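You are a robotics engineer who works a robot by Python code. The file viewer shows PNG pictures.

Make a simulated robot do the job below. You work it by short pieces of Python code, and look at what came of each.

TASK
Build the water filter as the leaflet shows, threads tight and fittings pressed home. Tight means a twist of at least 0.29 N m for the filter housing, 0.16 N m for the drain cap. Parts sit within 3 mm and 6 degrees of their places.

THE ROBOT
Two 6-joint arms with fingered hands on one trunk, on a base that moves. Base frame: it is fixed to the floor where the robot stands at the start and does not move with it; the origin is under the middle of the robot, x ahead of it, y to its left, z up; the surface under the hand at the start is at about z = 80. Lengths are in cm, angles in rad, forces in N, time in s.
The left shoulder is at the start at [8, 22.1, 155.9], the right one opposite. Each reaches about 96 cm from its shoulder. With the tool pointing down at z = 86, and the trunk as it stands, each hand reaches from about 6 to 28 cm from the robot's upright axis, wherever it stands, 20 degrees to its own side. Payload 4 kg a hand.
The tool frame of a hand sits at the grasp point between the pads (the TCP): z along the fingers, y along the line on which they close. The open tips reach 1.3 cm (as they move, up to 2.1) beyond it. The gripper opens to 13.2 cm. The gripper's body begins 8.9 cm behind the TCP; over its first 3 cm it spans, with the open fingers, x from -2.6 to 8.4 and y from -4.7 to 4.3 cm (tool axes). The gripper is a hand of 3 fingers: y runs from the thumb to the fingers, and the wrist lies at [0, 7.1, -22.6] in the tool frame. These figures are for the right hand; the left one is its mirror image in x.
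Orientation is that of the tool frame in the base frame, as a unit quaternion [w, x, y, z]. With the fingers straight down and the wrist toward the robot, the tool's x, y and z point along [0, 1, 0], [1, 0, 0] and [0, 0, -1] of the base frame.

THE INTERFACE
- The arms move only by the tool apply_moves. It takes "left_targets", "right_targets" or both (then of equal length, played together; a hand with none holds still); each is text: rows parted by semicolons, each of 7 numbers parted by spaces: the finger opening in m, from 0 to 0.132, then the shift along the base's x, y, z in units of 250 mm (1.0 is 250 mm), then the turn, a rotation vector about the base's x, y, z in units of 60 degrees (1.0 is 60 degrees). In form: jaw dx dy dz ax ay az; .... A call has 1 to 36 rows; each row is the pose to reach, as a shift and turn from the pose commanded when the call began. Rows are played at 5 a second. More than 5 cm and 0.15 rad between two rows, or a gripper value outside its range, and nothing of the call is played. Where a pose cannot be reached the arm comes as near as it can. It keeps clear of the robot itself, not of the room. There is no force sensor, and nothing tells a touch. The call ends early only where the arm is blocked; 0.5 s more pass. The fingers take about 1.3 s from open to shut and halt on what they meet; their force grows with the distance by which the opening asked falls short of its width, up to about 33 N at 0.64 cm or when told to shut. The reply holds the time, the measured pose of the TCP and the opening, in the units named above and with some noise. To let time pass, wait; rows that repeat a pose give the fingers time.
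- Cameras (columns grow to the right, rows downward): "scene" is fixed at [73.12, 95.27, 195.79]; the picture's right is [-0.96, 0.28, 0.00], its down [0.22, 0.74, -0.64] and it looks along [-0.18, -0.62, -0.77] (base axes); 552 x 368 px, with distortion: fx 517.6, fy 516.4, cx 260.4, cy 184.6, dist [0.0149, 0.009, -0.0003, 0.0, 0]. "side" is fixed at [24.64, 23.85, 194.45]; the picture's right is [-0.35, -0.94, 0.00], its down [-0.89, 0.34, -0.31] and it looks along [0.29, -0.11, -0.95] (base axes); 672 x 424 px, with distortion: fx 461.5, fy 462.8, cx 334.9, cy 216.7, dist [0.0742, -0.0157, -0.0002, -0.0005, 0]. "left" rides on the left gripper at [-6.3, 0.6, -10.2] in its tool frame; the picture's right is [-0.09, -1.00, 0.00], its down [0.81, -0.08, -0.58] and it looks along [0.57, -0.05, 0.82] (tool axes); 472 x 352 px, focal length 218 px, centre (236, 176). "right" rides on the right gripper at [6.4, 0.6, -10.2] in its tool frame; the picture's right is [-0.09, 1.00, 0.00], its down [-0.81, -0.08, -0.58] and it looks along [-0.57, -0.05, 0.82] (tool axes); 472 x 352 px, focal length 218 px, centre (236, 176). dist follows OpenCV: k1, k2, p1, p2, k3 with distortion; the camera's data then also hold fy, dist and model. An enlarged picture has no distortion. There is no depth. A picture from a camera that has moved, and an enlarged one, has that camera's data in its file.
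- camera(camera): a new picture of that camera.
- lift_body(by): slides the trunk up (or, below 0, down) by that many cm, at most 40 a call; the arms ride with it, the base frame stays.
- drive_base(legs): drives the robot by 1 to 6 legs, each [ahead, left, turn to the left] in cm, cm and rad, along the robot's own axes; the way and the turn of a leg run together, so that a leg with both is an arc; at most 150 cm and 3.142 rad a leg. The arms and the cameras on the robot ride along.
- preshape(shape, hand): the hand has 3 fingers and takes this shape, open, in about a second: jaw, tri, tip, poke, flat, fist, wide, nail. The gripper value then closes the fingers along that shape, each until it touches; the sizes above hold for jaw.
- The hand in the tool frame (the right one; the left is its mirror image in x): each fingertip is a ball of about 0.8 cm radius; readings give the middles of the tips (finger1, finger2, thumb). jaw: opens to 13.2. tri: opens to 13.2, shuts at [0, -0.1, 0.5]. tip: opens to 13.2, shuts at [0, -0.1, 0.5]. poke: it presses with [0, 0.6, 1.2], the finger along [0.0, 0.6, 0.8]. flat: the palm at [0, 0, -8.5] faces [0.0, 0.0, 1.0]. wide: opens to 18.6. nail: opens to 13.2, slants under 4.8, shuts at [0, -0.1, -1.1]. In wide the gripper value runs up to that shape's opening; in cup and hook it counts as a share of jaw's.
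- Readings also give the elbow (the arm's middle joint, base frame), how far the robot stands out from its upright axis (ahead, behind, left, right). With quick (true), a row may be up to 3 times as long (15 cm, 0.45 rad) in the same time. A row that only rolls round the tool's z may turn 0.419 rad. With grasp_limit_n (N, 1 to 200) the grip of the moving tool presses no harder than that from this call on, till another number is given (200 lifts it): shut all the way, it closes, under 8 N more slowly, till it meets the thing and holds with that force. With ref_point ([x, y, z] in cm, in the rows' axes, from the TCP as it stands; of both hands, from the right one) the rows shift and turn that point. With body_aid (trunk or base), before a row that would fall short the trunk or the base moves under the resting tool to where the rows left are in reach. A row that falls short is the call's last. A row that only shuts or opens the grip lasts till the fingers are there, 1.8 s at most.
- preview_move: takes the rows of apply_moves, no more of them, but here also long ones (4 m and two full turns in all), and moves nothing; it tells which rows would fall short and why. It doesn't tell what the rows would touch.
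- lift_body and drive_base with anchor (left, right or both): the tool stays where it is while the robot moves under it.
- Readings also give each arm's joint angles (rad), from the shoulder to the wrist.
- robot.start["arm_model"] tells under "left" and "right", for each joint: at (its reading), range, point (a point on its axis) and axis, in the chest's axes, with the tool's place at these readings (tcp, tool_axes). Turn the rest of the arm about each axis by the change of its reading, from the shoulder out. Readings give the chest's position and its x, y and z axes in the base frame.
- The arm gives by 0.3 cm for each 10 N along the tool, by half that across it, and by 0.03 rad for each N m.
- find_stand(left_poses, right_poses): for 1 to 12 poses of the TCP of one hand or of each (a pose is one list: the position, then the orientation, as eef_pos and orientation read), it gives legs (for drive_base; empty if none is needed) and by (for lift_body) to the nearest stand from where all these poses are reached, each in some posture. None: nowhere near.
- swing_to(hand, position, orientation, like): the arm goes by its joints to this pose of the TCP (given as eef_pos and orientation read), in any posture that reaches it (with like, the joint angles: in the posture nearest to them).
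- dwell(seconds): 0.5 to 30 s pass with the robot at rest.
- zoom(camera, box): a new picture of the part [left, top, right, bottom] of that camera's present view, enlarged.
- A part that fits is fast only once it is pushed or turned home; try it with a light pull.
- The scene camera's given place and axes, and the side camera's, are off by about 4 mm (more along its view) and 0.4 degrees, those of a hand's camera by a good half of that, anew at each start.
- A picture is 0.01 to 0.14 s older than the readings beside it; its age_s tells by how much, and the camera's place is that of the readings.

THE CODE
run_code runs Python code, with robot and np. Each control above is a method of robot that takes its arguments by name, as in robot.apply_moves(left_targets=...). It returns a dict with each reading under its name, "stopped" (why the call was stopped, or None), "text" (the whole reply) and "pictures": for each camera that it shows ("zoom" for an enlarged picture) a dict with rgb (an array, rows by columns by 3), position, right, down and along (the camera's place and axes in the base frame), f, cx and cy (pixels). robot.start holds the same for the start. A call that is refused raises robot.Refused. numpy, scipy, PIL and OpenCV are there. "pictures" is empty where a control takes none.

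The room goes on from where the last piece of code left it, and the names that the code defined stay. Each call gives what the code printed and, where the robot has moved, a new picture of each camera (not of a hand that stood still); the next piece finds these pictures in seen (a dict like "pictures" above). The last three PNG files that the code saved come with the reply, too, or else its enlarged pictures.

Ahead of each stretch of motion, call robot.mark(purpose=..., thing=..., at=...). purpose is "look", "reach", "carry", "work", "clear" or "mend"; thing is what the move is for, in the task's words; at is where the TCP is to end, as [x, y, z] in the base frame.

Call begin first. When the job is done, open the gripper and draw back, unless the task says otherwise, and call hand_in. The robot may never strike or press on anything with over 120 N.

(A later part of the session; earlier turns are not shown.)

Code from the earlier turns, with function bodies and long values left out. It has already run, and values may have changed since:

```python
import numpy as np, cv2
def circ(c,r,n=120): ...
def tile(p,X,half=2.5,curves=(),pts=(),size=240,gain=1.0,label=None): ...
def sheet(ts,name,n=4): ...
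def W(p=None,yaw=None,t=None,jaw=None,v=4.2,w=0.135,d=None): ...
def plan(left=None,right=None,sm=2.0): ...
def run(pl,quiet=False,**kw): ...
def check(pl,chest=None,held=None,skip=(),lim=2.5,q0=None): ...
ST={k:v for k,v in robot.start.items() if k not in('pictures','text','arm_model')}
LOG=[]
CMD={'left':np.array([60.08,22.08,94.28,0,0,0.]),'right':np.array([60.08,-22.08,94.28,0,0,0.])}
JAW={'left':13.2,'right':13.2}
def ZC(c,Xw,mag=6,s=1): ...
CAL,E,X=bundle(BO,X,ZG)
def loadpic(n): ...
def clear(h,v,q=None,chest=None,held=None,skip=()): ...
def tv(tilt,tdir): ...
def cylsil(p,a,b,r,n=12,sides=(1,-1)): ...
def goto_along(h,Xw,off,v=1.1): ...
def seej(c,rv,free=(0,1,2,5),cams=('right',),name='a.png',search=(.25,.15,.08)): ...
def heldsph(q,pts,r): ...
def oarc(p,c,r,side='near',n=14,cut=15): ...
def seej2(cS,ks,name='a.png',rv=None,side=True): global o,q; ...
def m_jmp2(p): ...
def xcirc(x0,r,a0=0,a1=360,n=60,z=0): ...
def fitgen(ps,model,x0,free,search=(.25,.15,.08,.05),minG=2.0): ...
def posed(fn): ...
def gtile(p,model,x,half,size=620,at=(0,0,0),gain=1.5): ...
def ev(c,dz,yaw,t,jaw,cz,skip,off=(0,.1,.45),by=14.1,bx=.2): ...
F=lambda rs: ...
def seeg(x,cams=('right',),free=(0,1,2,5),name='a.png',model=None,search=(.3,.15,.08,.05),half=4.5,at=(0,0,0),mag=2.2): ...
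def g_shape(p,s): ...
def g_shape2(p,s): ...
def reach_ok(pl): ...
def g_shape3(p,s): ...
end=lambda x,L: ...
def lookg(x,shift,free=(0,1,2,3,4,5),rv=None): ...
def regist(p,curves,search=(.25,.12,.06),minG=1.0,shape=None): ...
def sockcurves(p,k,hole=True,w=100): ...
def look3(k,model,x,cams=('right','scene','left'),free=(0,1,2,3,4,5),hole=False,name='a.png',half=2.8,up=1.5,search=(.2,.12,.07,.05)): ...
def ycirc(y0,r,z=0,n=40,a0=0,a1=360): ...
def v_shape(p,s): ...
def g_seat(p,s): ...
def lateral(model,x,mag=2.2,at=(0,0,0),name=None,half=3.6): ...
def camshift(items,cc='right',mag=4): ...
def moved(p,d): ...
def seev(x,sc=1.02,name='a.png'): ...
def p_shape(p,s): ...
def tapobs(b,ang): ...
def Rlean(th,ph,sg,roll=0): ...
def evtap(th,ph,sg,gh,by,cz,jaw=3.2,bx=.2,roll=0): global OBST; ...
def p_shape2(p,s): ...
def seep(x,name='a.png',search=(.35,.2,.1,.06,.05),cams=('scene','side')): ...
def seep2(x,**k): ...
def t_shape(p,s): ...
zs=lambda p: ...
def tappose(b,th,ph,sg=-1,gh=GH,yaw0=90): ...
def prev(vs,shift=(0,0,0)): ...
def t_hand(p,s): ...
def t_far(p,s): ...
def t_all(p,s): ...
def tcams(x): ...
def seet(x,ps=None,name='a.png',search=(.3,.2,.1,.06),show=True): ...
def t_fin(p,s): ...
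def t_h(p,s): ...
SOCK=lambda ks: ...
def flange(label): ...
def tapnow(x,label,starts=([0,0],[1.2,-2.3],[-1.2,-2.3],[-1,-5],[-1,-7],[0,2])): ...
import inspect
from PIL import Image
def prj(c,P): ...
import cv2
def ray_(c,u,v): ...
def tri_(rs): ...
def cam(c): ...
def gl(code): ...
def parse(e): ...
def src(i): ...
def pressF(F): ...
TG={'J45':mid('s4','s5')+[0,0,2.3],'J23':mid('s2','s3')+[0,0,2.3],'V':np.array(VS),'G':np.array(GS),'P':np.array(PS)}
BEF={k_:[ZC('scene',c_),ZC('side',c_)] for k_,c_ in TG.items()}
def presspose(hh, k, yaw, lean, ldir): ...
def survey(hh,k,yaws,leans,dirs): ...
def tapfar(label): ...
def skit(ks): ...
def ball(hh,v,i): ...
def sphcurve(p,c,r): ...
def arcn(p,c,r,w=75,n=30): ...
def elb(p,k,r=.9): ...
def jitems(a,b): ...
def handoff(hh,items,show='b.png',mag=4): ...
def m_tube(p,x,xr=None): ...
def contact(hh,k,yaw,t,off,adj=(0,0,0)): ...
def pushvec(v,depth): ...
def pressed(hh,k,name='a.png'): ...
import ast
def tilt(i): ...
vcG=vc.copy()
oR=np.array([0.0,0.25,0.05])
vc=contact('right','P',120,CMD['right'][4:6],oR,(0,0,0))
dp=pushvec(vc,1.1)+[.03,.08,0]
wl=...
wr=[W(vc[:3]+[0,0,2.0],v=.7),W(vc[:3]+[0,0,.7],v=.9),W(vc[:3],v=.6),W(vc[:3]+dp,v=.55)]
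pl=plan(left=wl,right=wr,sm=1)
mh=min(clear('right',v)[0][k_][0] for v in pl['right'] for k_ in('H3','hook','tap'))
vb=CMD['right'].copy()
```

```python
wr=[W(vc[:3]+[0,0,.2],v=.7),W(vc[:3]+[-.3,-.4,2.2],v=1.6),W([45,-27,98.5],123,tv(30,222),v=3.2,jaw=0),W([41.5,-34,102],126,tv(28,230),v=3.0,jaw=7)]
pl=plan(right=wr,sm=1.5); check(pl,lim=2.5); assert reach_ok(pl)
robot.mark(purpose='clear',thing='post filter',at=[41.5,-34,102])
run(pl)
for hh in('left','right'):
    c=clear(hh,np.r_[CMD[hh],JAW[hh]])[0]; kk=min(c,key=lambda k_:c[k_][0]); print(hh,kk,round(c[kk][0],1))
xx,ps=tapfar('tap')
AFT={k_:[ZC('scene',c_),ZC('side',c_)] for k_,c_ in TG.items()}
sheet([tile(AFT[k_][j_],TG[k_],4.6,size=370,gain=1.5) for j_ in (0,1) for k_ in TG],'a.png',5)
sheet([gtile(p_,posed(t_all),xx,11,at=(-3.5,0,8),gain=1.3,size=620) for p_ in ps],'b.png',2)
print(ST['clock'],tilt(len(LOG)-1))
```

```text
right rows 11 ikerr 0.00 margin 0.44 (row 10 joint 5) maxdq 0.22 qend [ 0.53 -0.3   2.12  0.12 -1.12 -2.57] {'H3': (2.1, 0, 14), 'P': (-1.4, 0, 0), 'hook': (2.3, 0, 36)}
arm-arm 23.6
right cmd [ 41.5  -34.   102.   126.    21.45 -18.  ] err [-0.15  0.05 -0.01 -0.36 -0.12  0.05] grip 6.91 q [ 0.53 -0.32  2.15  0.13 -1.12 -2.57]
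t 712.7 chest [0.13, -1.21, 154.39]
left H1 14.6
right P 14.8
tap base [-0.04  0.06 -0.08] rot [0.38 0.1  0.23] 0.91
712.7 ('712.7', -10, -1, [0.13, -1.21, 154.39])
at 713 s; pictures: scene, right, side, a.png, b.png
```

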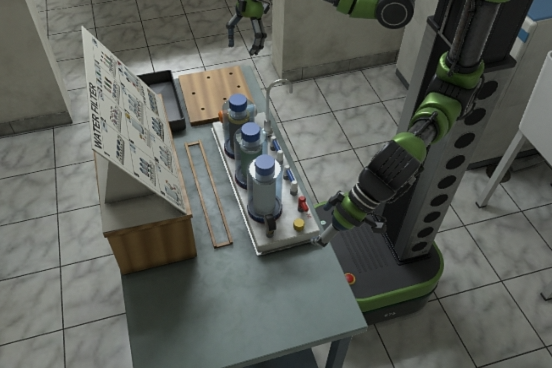

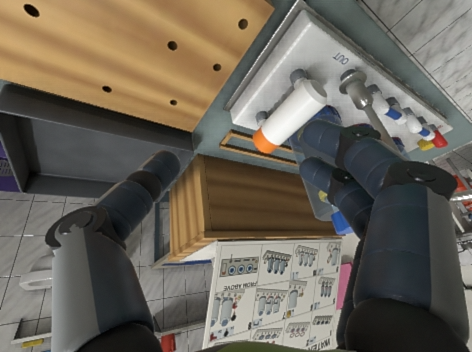

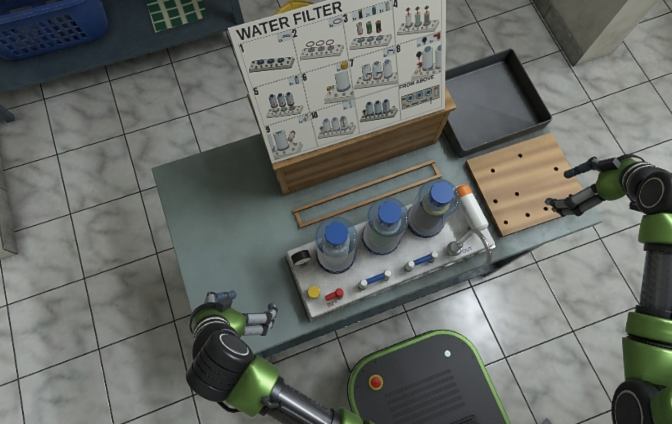

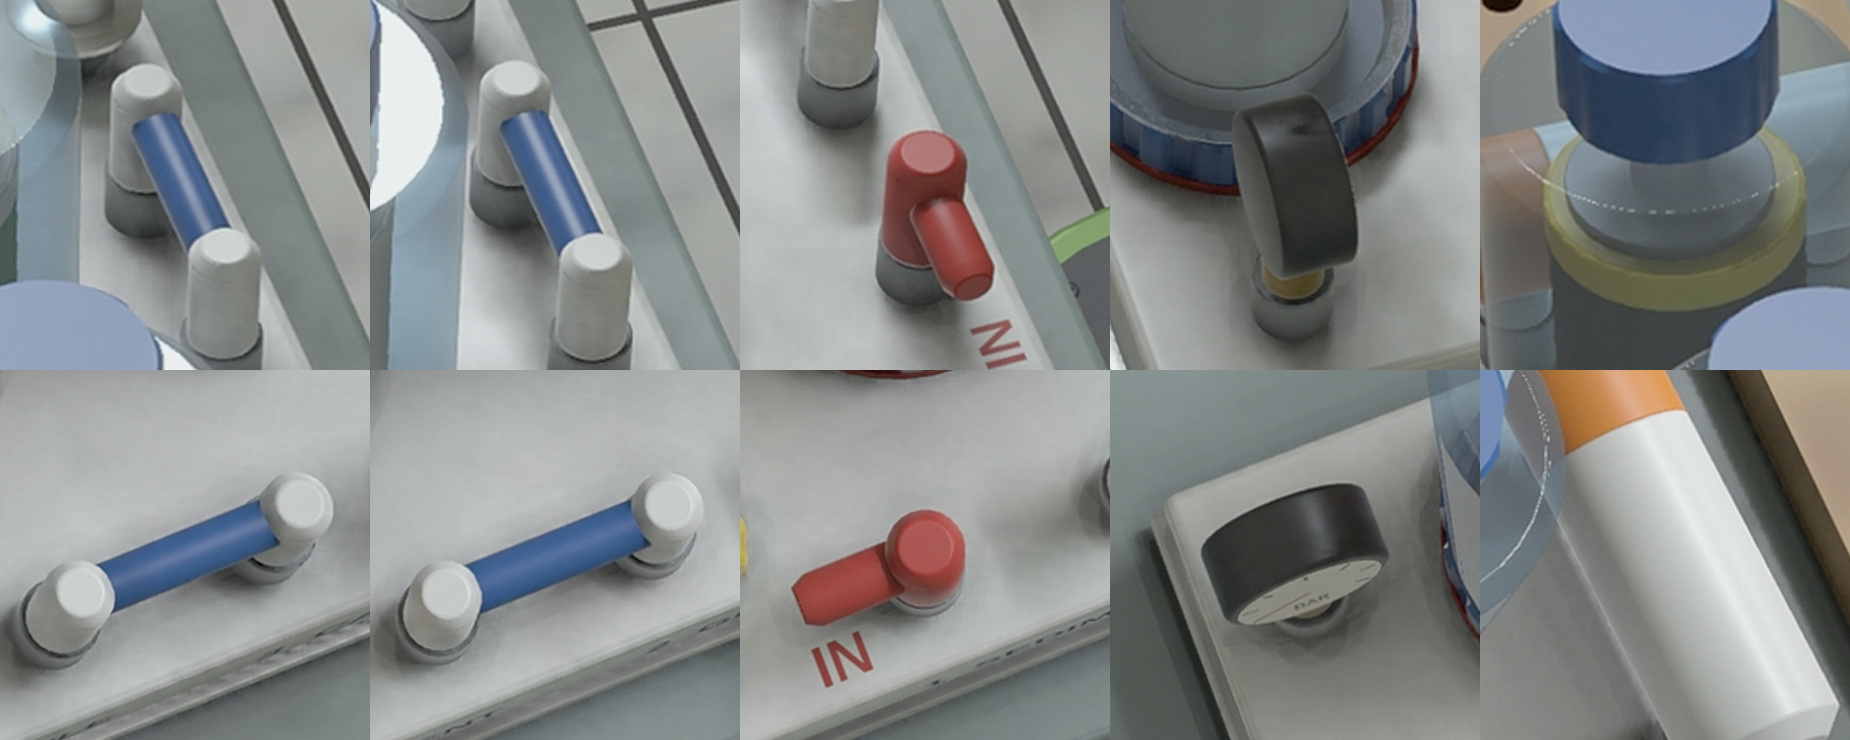

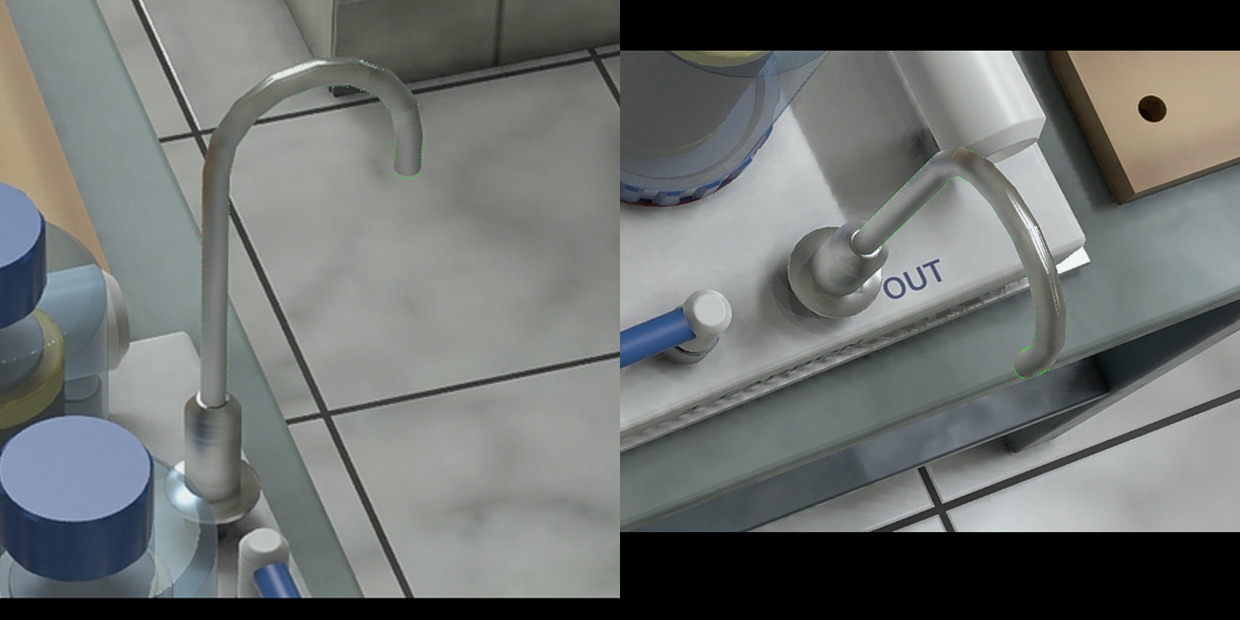

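```python
ts=[]
for j_ in (0,1):
    for k_ in TG:
        a_=tile(BEF[k_][j_],TG[k_],4.6,size=370).astype(np.float32); b_=tile(AFT[k_][j_],TG[k_],4.6,size=370).astype(np.float32)
        dimg=cv2.GaussianBlur(b_-a_,(0,0),.8); dimg=dimg-cv2.GaussianBlur(dimg,(0,0),6)
        ts.append(np.clip(128+dimg*8,0,255).astype(np.uint8))
sheet(ts,'a.png',5)
ts=[]
for cc in('scene','side'):
    for k_ in('n1','n2','n3'):
        c_=np.r_[X[k_][:2],98.0]
        ts.append(tile(ZC(cc,c_),c_,4.6,size=560,gain=1.6))
sheet(ts,'b.png',3)
print({k_:np.round(X['t'+k_]-X['n'+k_],2) for k_ in '123'})
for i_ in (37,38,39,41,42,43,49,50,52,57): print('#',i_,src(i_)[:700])
```

```text
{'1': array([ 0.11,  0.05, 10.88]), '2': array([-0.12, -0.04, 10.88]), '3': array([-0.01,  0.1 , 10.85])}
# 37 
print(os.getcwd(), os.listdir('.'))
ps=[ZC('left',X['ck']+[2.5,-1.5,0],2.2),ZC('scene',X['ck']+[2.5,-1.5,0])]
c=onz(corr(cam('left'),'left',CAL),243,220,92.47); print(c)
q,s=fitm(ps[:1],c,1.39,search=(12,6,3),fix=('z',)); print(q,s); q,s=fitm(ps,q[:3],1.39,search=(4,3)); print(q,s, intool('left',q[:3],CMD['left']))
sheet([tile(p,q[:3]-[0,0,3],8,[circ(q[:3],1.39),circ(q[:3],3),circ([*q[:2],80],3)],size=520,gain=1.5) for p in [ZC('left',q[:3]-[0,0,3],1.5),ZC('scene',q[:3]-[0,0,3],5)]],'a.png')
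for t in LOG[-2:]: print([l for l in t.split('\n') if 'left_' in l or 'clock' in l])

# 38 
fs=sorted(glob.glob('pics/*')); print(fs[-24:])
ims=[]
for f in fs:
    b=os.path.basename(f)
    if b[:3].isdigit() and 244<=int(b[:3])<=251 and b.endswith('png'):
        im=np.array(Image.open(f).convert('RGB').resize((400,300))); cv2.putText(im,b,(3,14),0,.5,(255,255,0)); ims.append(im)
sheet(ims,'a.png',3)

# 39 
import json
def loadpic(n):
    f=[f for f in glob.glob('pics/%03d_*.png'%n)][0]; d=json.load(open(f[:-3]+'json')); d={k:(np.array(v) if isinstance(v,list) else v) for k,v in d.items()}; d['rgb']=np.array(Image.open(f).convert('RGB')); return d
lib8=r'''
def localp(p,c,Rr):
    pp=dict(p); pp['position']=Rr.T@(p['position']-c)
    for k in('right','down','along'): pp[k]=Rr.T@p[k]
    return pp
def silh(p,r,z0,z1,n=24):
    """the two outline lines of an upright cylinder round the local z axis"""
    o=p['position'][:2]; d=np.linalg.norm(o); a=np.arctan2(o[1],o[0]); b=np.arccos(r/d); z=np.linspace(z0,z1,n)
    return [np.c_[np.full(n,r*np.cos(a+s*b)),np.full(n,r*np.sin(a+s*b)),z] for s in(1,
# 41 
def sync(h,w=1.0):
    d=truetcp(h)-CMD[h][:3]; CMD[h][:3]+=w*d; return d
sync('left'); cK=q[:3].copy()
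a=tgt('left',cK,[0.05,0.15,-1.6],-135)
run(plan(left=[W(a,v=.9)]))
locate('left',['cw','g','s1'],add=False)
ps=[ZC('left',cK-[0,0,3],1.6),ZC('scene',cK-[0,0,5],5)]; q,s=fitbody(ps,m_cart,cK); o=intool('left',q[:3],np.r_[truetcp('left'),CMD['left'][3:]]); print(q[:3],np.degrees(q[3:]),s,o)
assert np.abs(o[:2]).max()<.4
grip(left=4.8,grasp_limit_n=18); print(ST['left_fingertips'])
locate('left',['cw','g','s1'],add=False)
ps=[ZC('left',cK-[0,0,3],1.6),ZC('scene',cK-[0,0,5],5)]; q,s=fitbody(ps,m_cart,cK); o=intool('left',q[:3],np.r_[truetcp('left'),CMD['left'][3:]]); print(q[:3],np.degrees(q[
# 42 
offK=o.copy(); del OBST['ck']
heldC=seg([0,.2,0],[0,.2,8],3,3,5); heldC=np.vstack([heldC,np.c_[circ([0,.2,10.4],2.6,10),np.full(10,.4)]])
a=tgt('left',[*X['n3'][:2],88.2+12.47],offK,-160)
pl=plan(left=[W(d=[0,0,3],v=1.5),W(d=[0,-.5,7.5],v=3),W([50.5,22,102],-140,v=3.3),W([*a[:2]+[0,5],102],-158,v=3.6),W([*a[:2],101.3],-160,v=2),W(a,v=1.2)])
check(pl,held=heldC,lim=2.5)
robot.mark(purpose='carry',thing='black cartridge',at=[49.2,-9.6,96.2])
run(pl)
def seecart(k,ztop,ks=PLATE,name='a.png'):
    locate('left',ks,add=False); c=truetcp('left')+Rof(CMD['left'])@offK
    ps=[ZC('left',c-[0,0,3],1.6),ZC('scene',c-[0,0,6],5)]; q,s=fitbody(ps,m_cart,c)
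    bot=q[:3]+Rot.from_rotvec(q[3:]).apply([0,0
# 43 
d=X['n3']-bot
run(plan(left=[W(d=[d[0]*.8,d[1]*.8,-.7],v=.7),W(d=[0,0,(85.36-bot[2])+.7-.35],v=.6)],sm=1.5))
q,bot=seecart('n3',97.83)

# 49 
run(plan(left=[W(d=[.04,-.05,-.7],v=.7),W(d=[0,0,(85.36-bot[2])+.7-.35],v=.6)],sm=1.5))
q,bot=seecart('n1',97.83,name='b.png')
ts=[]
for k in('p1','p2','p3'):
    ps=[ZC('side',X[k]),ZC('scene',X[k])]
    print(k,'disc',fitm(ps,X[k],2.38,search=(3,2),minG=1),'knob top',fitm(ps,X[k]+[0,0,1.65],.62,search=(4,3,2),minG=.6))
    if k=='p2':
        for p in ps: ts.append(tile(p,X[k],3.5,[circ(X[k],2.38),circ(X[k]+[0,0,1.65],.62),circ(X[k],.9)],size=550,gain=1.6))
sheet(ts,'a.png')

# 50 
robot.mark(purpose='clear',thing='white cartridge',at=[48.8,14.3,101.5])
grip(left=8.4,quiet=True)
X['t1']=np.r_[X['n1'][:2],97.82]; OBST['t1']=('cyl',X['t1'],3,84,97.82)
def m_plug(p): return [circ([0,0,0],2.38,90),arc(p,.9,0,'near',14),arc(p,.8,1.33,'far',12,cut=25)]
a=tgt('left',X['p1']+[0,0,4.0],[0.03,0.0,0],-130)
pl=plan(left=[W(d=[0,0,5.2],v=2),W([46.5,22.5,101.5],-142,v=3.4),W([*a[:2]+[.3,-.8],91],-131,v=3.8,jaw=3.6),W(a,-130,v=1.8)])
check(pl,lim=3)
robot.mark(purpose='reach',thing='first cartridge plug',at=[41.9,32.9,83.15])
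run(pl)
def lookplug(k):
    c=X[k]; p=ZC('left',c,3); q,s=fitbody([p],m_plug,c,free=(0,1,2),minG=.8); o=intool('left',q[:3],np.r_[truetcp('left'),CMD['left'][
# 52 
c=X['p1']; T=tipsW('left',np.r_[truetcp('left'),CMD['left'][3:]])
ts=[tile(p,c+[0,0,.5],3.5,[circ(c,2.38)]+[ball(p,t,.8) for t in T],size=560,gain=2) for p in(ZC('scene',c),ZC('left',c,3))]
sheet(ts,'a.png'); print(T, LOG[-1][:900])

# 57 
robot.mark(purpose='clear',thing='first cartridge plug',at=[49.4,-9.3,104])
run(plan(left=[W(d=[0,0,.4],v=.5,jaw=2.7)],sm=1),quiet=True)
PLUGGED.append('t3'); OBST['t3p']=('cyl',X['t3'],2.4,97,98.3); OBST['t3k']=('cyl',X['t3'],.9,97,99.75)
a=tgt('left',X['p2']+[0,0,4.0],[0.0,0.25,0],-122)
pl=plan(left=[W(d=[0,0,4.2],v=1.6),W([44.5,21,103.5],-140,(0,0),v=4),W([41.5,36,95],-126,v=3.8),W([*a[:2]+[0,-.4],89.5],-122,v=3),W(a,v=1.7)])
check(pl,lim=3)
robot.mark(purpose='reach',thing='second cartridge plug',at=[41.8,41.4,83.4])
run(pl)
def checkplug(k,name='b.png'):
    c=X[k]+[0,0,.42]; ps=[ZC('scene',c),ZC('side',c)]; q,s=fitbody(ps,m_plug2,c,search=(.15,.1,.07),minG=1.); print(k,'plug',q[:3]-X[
at 713 s; pictures: a.png, b.png
```

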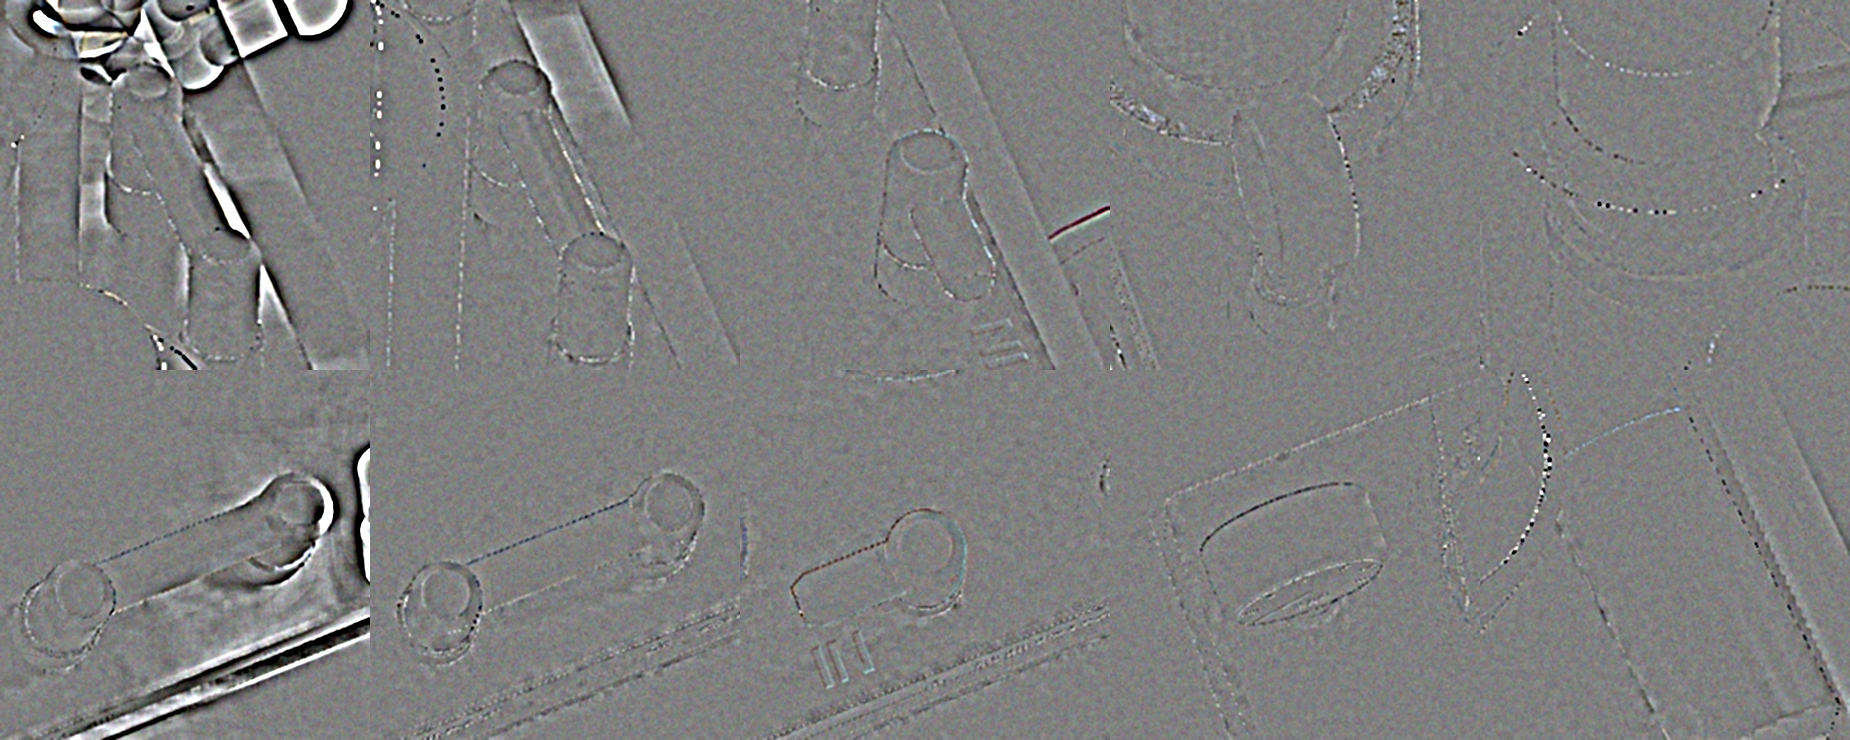

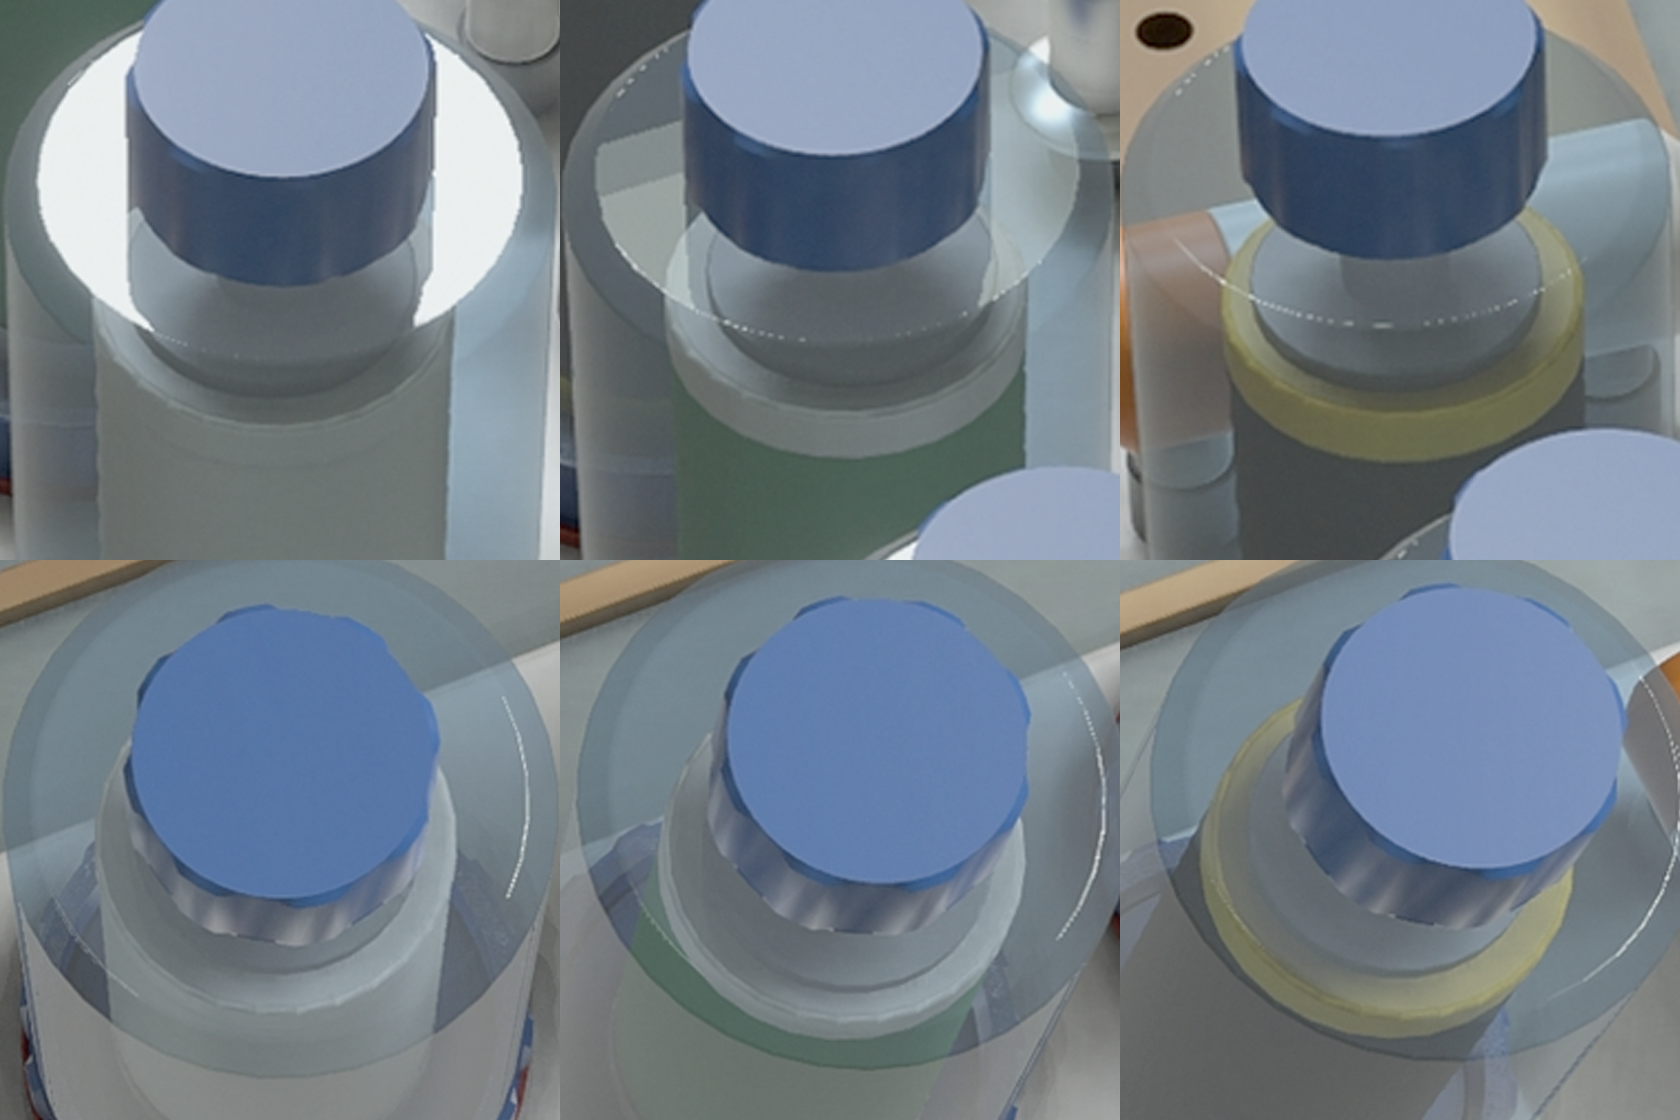

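```python
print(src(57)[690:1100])
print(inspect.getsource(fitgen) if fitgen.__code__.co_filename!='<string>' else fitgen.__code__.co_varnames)
import glob,os
fs=sorted(glob.glob('pics/*.png'),key=lambda f_:int(os.path.basename(f_).split('_')[0])); print(len(fs),fs[:3],fs[-3:])
import json
cand=[]
for f_ in fs:
    n_=int(os.path.basename(f_).split('_')[0])
    if 280<n_<700 and os.path.exists(f_[:-3]+'json'):
        dj=json.load(open(f_[:-3]+'json'))
        if dj.get('f',0)>2000:
            pp={k_:(np.array(v_) if isinstance(v_,list) else v_) for k_,v_ in dj.items()}
            sz=Image.open(f_).size
            for k_ in('t1','t2','t3'):
                uv=prj(pp,X[k_]+[0,0,.42])[0]
                if abs(uv[0]-sz[0]/2)<25 and abs(uv[1]-sz[1]/2)<25: cand.append((n_,k_,'scene' if pp['position'][1]>70 else 'side',round(dj['f'])))
print(cand)
```

```text
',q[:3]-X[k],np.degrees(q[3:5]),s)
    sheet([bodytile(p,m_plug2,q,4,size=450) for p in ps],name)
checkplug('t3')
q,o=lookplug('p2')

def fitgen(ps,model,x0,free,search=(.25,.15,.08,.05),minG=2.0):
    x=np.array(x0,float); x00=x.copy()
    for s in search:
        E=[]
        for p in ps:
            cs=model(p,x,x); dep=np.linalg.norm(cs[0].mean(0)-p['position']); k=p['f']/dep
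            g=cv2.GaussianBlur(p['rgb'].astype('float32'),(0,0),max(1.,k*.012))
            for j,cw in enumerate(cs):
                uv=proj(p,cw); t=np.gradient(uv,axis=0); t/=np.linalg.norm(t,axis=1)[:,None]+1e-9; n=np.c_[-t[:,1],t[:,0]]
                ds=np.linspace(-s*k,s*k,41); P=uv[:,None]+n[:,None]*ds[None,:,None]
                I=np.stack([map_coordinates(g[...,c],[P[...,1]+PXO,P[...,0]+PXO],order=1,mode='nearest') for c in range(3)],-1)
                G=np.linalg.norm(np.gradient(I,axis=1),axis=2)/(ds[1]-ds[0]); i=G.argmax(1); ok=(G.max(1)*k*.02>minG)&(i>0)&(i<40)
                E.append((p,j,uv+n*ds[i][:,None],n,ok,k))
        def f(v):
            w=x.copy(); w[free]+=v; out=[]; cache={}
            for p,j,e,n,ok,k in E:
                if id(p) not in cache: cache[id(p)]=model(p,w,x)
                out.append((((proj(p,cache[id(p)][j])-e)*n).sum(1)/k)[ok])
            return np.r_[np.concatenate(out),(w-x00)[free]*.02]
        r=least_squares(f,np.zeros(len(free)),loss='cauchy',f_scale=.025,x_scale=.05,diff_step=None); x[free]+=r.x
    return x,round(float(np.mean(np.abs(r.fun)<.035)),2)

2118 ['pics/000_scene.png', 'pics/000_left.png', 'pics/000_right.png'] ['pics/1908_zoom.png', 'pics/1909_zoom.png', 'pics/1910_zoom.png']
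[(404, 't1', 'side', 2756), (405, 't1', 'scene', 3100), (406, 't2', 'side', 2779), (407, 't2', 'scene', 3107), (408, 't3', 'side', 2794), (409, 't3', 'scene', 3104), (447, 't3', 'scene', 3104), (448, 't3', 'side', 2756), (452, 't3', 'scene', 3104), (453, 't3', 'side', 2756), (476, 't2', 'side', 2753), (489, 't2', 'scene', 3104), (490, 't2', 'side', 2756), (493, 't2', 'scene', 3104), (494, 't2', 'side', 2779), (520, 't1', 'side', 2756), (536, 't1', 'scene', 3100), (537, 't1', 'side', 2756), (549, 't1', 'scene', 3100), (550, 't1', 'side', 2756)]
at 713 s; pictures: none, as the robot has not moved
```

```python
PK={'t3':(452,453),'t2':(493,494),'t1':(549,550)}
def m_rel(p,x,xr=None):
    # x: cartridge xy, plug xy, cartridge r, plug r, z top, plug thickness
    c=np.r_[x[:2],x[6]]; g_=np.r_[x[2:4],x[6]+x[7]]
    return [circ(g_,x[5],80)]+cylsil(p,c-[0,0,.3],c-[0,0,.85],x[4],8)+[arcn(p,c-[0,0,1.0],x[4],w=80,n=50)]
def m_cyl(p,x,xr=None):
    c=np.r_[x[:2],97.82]
    return [circ(c,x[2],90)]
ts=[]
for k_,(a_,b_) in PK.items():
    ps=[loadpic(a_),loadpic(b_)]
    xp_,s1_=fitgen(ps,lambda p,x,xr=None:[circ(np.r_[x[:2],98.24],x[2],90)],[*X[k_][:2],2.36],[0,1,2],search=(.25,.12,.06,.04),minG=.8)
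    out=[]
    for r0_ in (2.8,2.95):
        xc_,s2_=fitgen(ps,m_cyl,[*X[k_][:2],r0_],[0,1,2],search=(.1,.06,.04),minG=.5); out.append((xc_,s2_))
    print(k_,'plug',np.round(xp_-[*X[k_][:2],0],3),s1_,'cart',[(np.round(xc_-[*X[k_][:2],0],3),s2_) for xc_,s2_ in out],'plug-cart',[np.round(xp_[:2]-xc_[:2],3) for xc_,_ in out])
    ts+=[tile(p_,X[k_],3.5,curves=[circ(np.r_[xp_[:2],98.24],xp_[2],90)]+m_cyl(p_,out[0][0]),size=600,gain=1.4) for p_ in ps]
sheet([ts[i_] for i_ in(0,2,4,1,3,5)],'a.png',3)
```

```text
t3 plug [0.16 0.06 2.38] 0.96 cart [(array([-0.07, -0.07,  2.81]), 0.94), (array([0.04, 0.04, 2.96]), 0.97)] plug-cart [array([0.23, 0.14]), array([0.12, 0.01])]
t2 plug [0.   0.07 2.38] 0.94 cart [(array([-0.08, -0.07,  2.79]), 0.94), (array([0.08, 0.04, 2.96]), 0.98)] plug-cart [array([0.09, 0.14]), array([-0.07,  0.03])]
t1 plug [0.17 0.03 2.38] 0.96 cart [(array([-0.05, -0.05,  2.82]), 0.97), (array([0.1 , 0.06, 2.96]), 0.96)] plug-cart [array([0.22, 0.08]), array([ 0.07, -0.03])]
at 713 s; pictures: a.png
```

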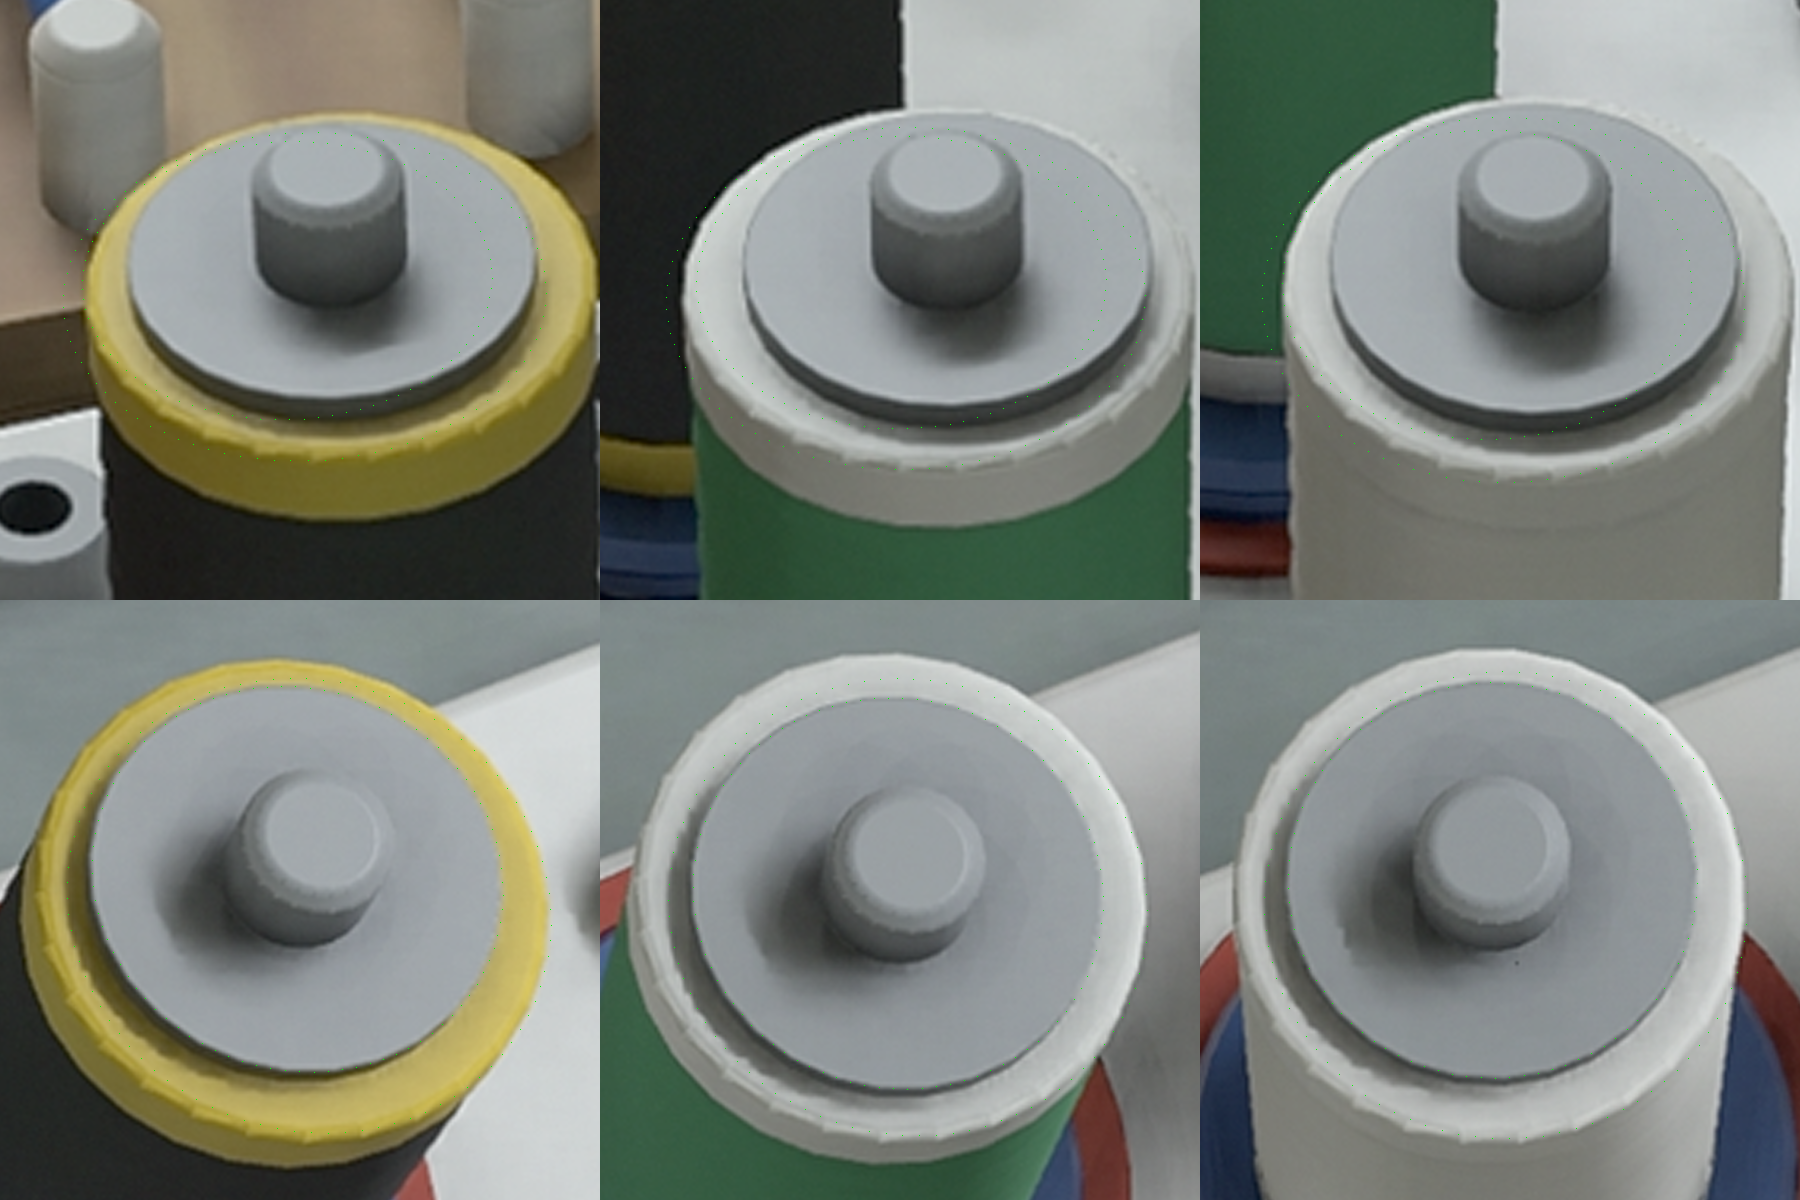

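```python
def arcf(p,c,r,w=80,n=50):
    d=c-p['position']; a0=np.arctan2(d[1],d[0]); a_=a0+np.radians(np.linspace(-w,w,n)); return c+r*np.c_[np.cos(a_),np.sin(a_),np.zeros(n)]
def relfit(p,k_,zc=.1,show=False):
    xp_,s1_=fitgen([p],lambda p,x,xr=None:[circ(np.r_[x[:2],98.24],2.385,90)],[*X[k_][:2]],[0,1],search=(.6,.4,.25,.12,.06,.04),minG=.8)
    mc=lambda p,x,xr=None:[arcf(p,np.r_[x[:2],97.82-zc],x[2],w=88,n=70),arcn(p,np.r_[x[:2],x[3]],x[2],w=88,n=70)]
    xc_,s2_=fitgen([p],mc,[*xp_[:2],2.985,96.82],[0,1,2,3],search=(.2,.12,.06,.04),minG=.3)
    return xp_,xc_,s1_,s2_,tile(p,np.r_[xp_[:2],97.8],3.6,curves=[circ(np.r_[xp_[:2],98.24],2.385,90)]+mc(p,xc_),size=600,gain=1.2)
ts=[]
for j_ in(0,1):
    for k_,ab in PK.items():
        xp_,xc_,s1_,s2_,t_=relfit(loadpic(ab[j_]),k_); ts.append(t_)
        print(('scene','side')[j_],k_,'plug-cart',np.round(xp_[:2]-xc_[:2],3),'r,zb',np.round(xc_[2:],3),s1_,s2_)
sheet(ts,'a.png',3)
```

```text
scene t3 plug-cart [0.12 0.06] r,zb [ 2.98 96.78] 0.96 0.99
scene t2 plug-cart [-0.09  0.04] r,zb [ 2.99 96.83] 0.98 0.98
scene t1 plug-cart [ 0.06 -0.06] r,zb [ 2.98 96.9 ] 1.0 0.97
side t3 plug-cart [0.11 0.02] r,zb [ 2.98 96.79] 0.99 1.0
side t2 plug-cart [-0.1   0.03] r,zb [ 2.97 96.71] 0.96 0.99
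side t1 plug-cart [ 0.03 -0.03] r,zb [ 2.96 97.61] 0.98 0.96
at 713 s; pictures: a.png
```

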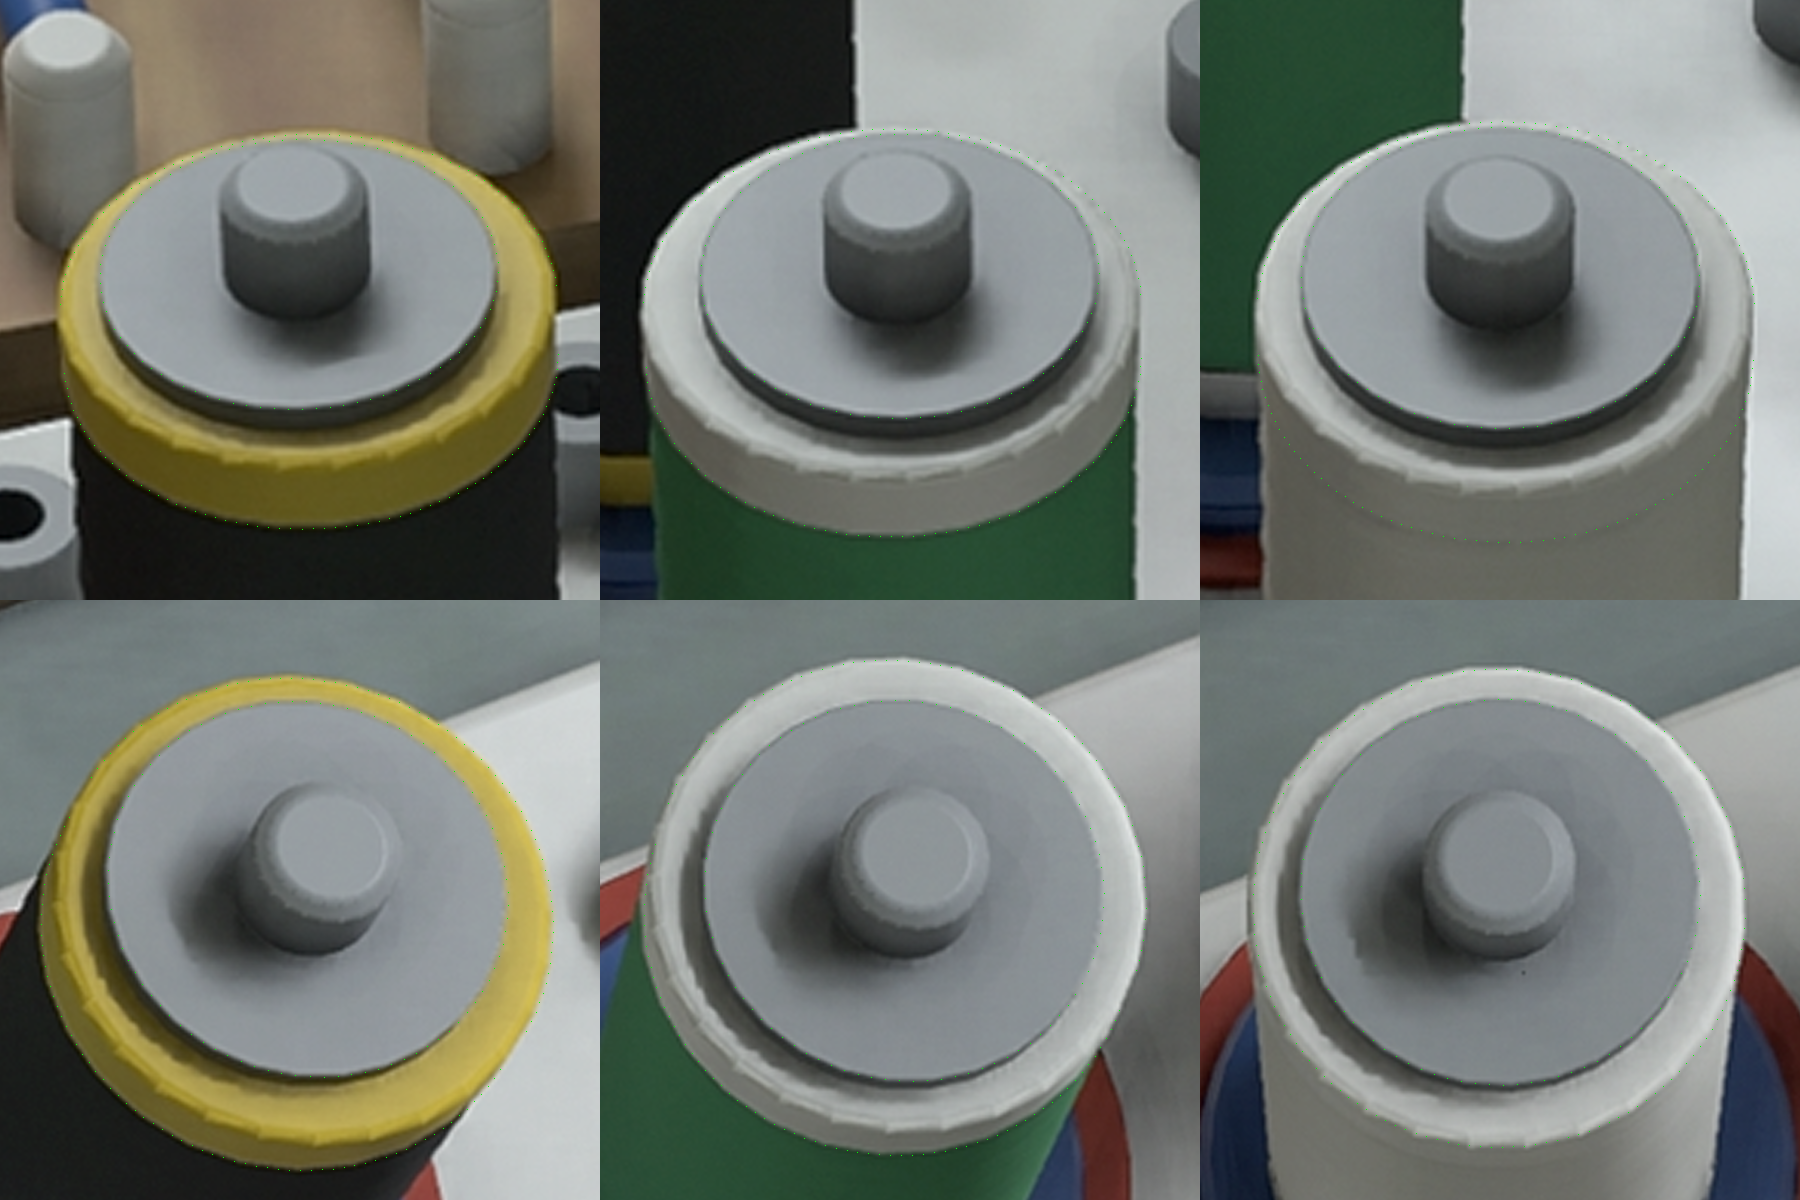

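```python
for k_ in '123':
    n_=X['n'+k_]; c_=np.r_[n_[:2],100.0]; ps=[ZC('scene',c_),ZC('side',c_)]
    xk,sk=fitgen(ps,lambda p,x,xr=None:[circ(x[:3],2.33,70)],[*n_[:2],103.2],[0,1,2],search=(.25,.12,.06),minG=1)
    xp_,sp=fitgen(ps,lambda p,x,xr=None:[arcn(p,np.r_[x[:2],98.24],2.385,w=(95 if p['position'][1]>70 else 45),n=50)],[*X['t'+k_][:2]],[0,1],search=(.2,.1,.06),minG=.15)
    xc_,sc=fitgen(ps,lambda p,x,xr=None:cylsil(p,np.r_[x[:2],97.5],np.r_[x[:2],96.95],2.985,14),[*X['t'+k_][:2]],[0,1],search=(.2,.1,.06),minG=.15)
    print('housing',k_,'knob',np.round(xk-[*n_[:2],0],2),sk,'| plug off axis',np.round(xp_[:2]-xk[:2],2),sp,'| cartridge off axis',np.round(xc_[:2]-xk[:2],2),sc)
c_=np.r_[46,1,88]
pa=ZC('side',c_,2.1); pb=ZC('scene',np.r_[46,1,91],2.2)
lf=robot.zoom(camera='side',box=[385,72,455,128])['pictures']['zoom']['rgb']
ims=[pa['rgb'],pb['rgb'],lf]; ims=[cv2.resize(i_,(int(i_.shape[1]*520/i_.shape[0]),520),interpolation=cv2.INTER_CUBIC) for i_ in ims]
Image.fromarray((255*(np.hstack(ims[:2])/255.)**.75).astype(np.uint8)).save('a.png')
dr_=np.array([41.77,22.47,85.3])
sheet([cv2.resize((255*(lf/255.)**.7).astype(np.uint8),(520,520))]+[tile(ZC(cc,dr_),dr_,3.5,size=520,gain=1.6) for cc in('scene','left')],'b.png',3)
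```

```text
housing 1 knob [  0.01  -0.01 103.18] 0.92 | plug off axis [0.06 0.06] 0.7 | cartridge off axis [0.07 0.07] 0.88
housing 2 knob [ -0.01  -0.03 103.16] 0.97 | plug off axis [-0.13  0.14] 0.7 | cartridge off axis [-0.14 -0.01] 0.81
housing 3 knob [ -0.01  -0.05 103.13] 0.91 | plug off axis [0.11 0.17] 0.89 | cartridge off axis [-0.01  0.11] 0.94
at 713 s; pictures: a.png, b.png
```

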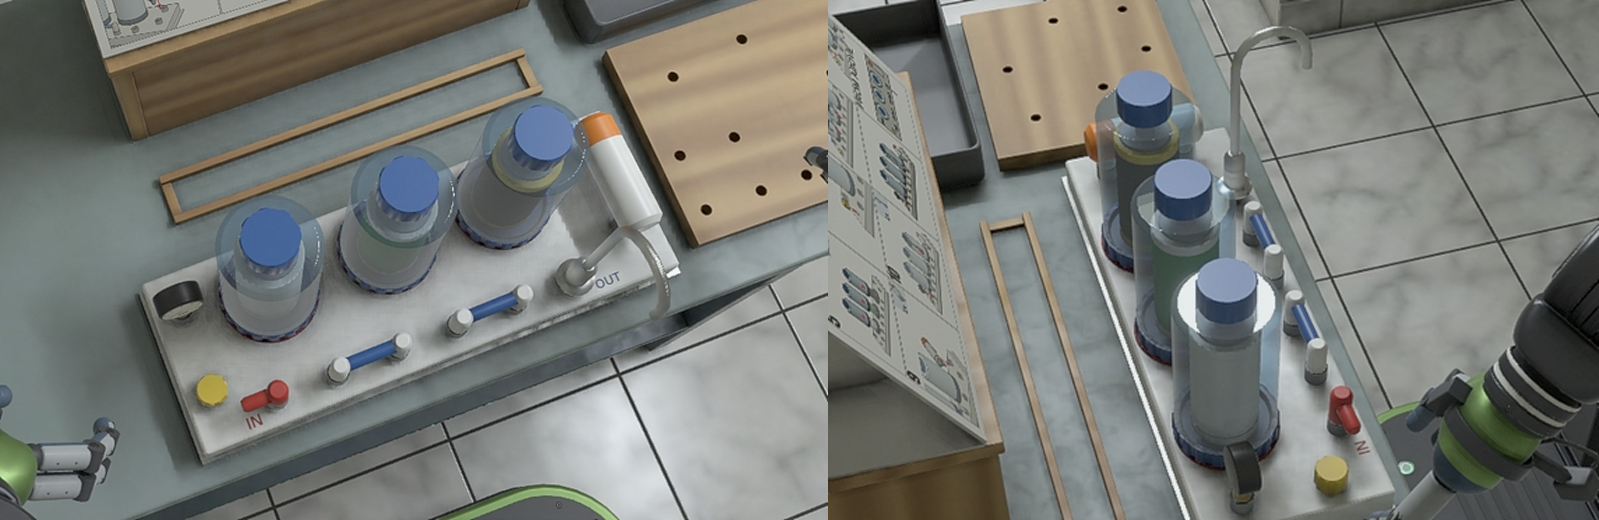

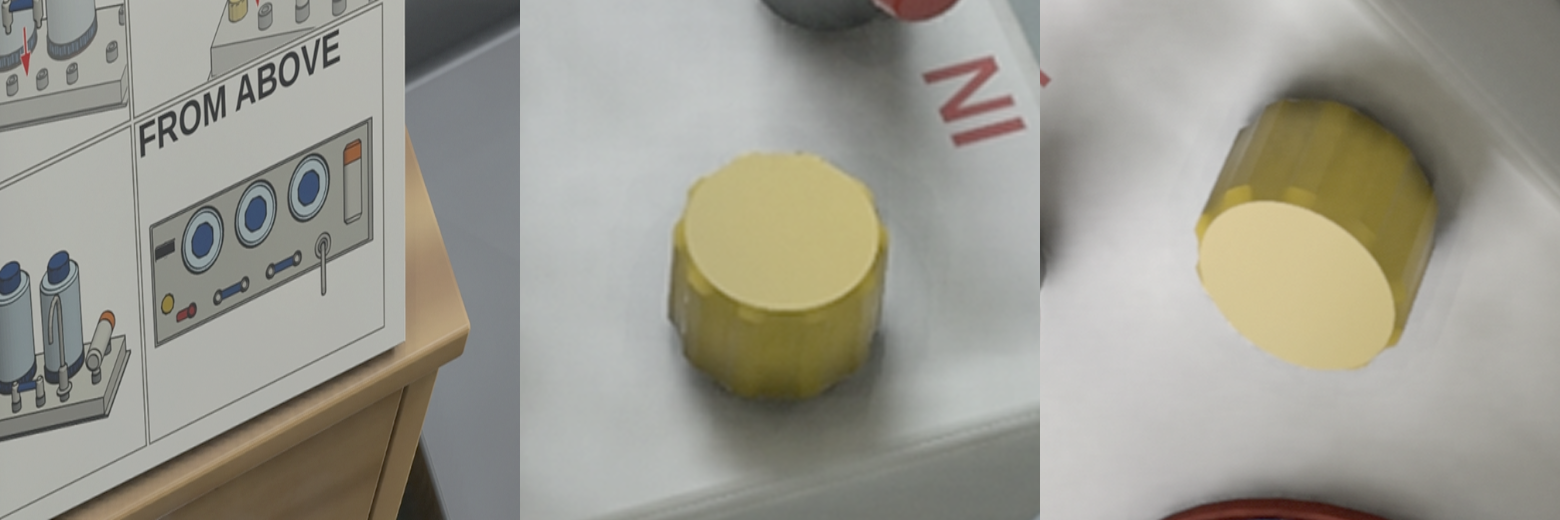

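Request:
hand_in()

```text
Handed in.
```

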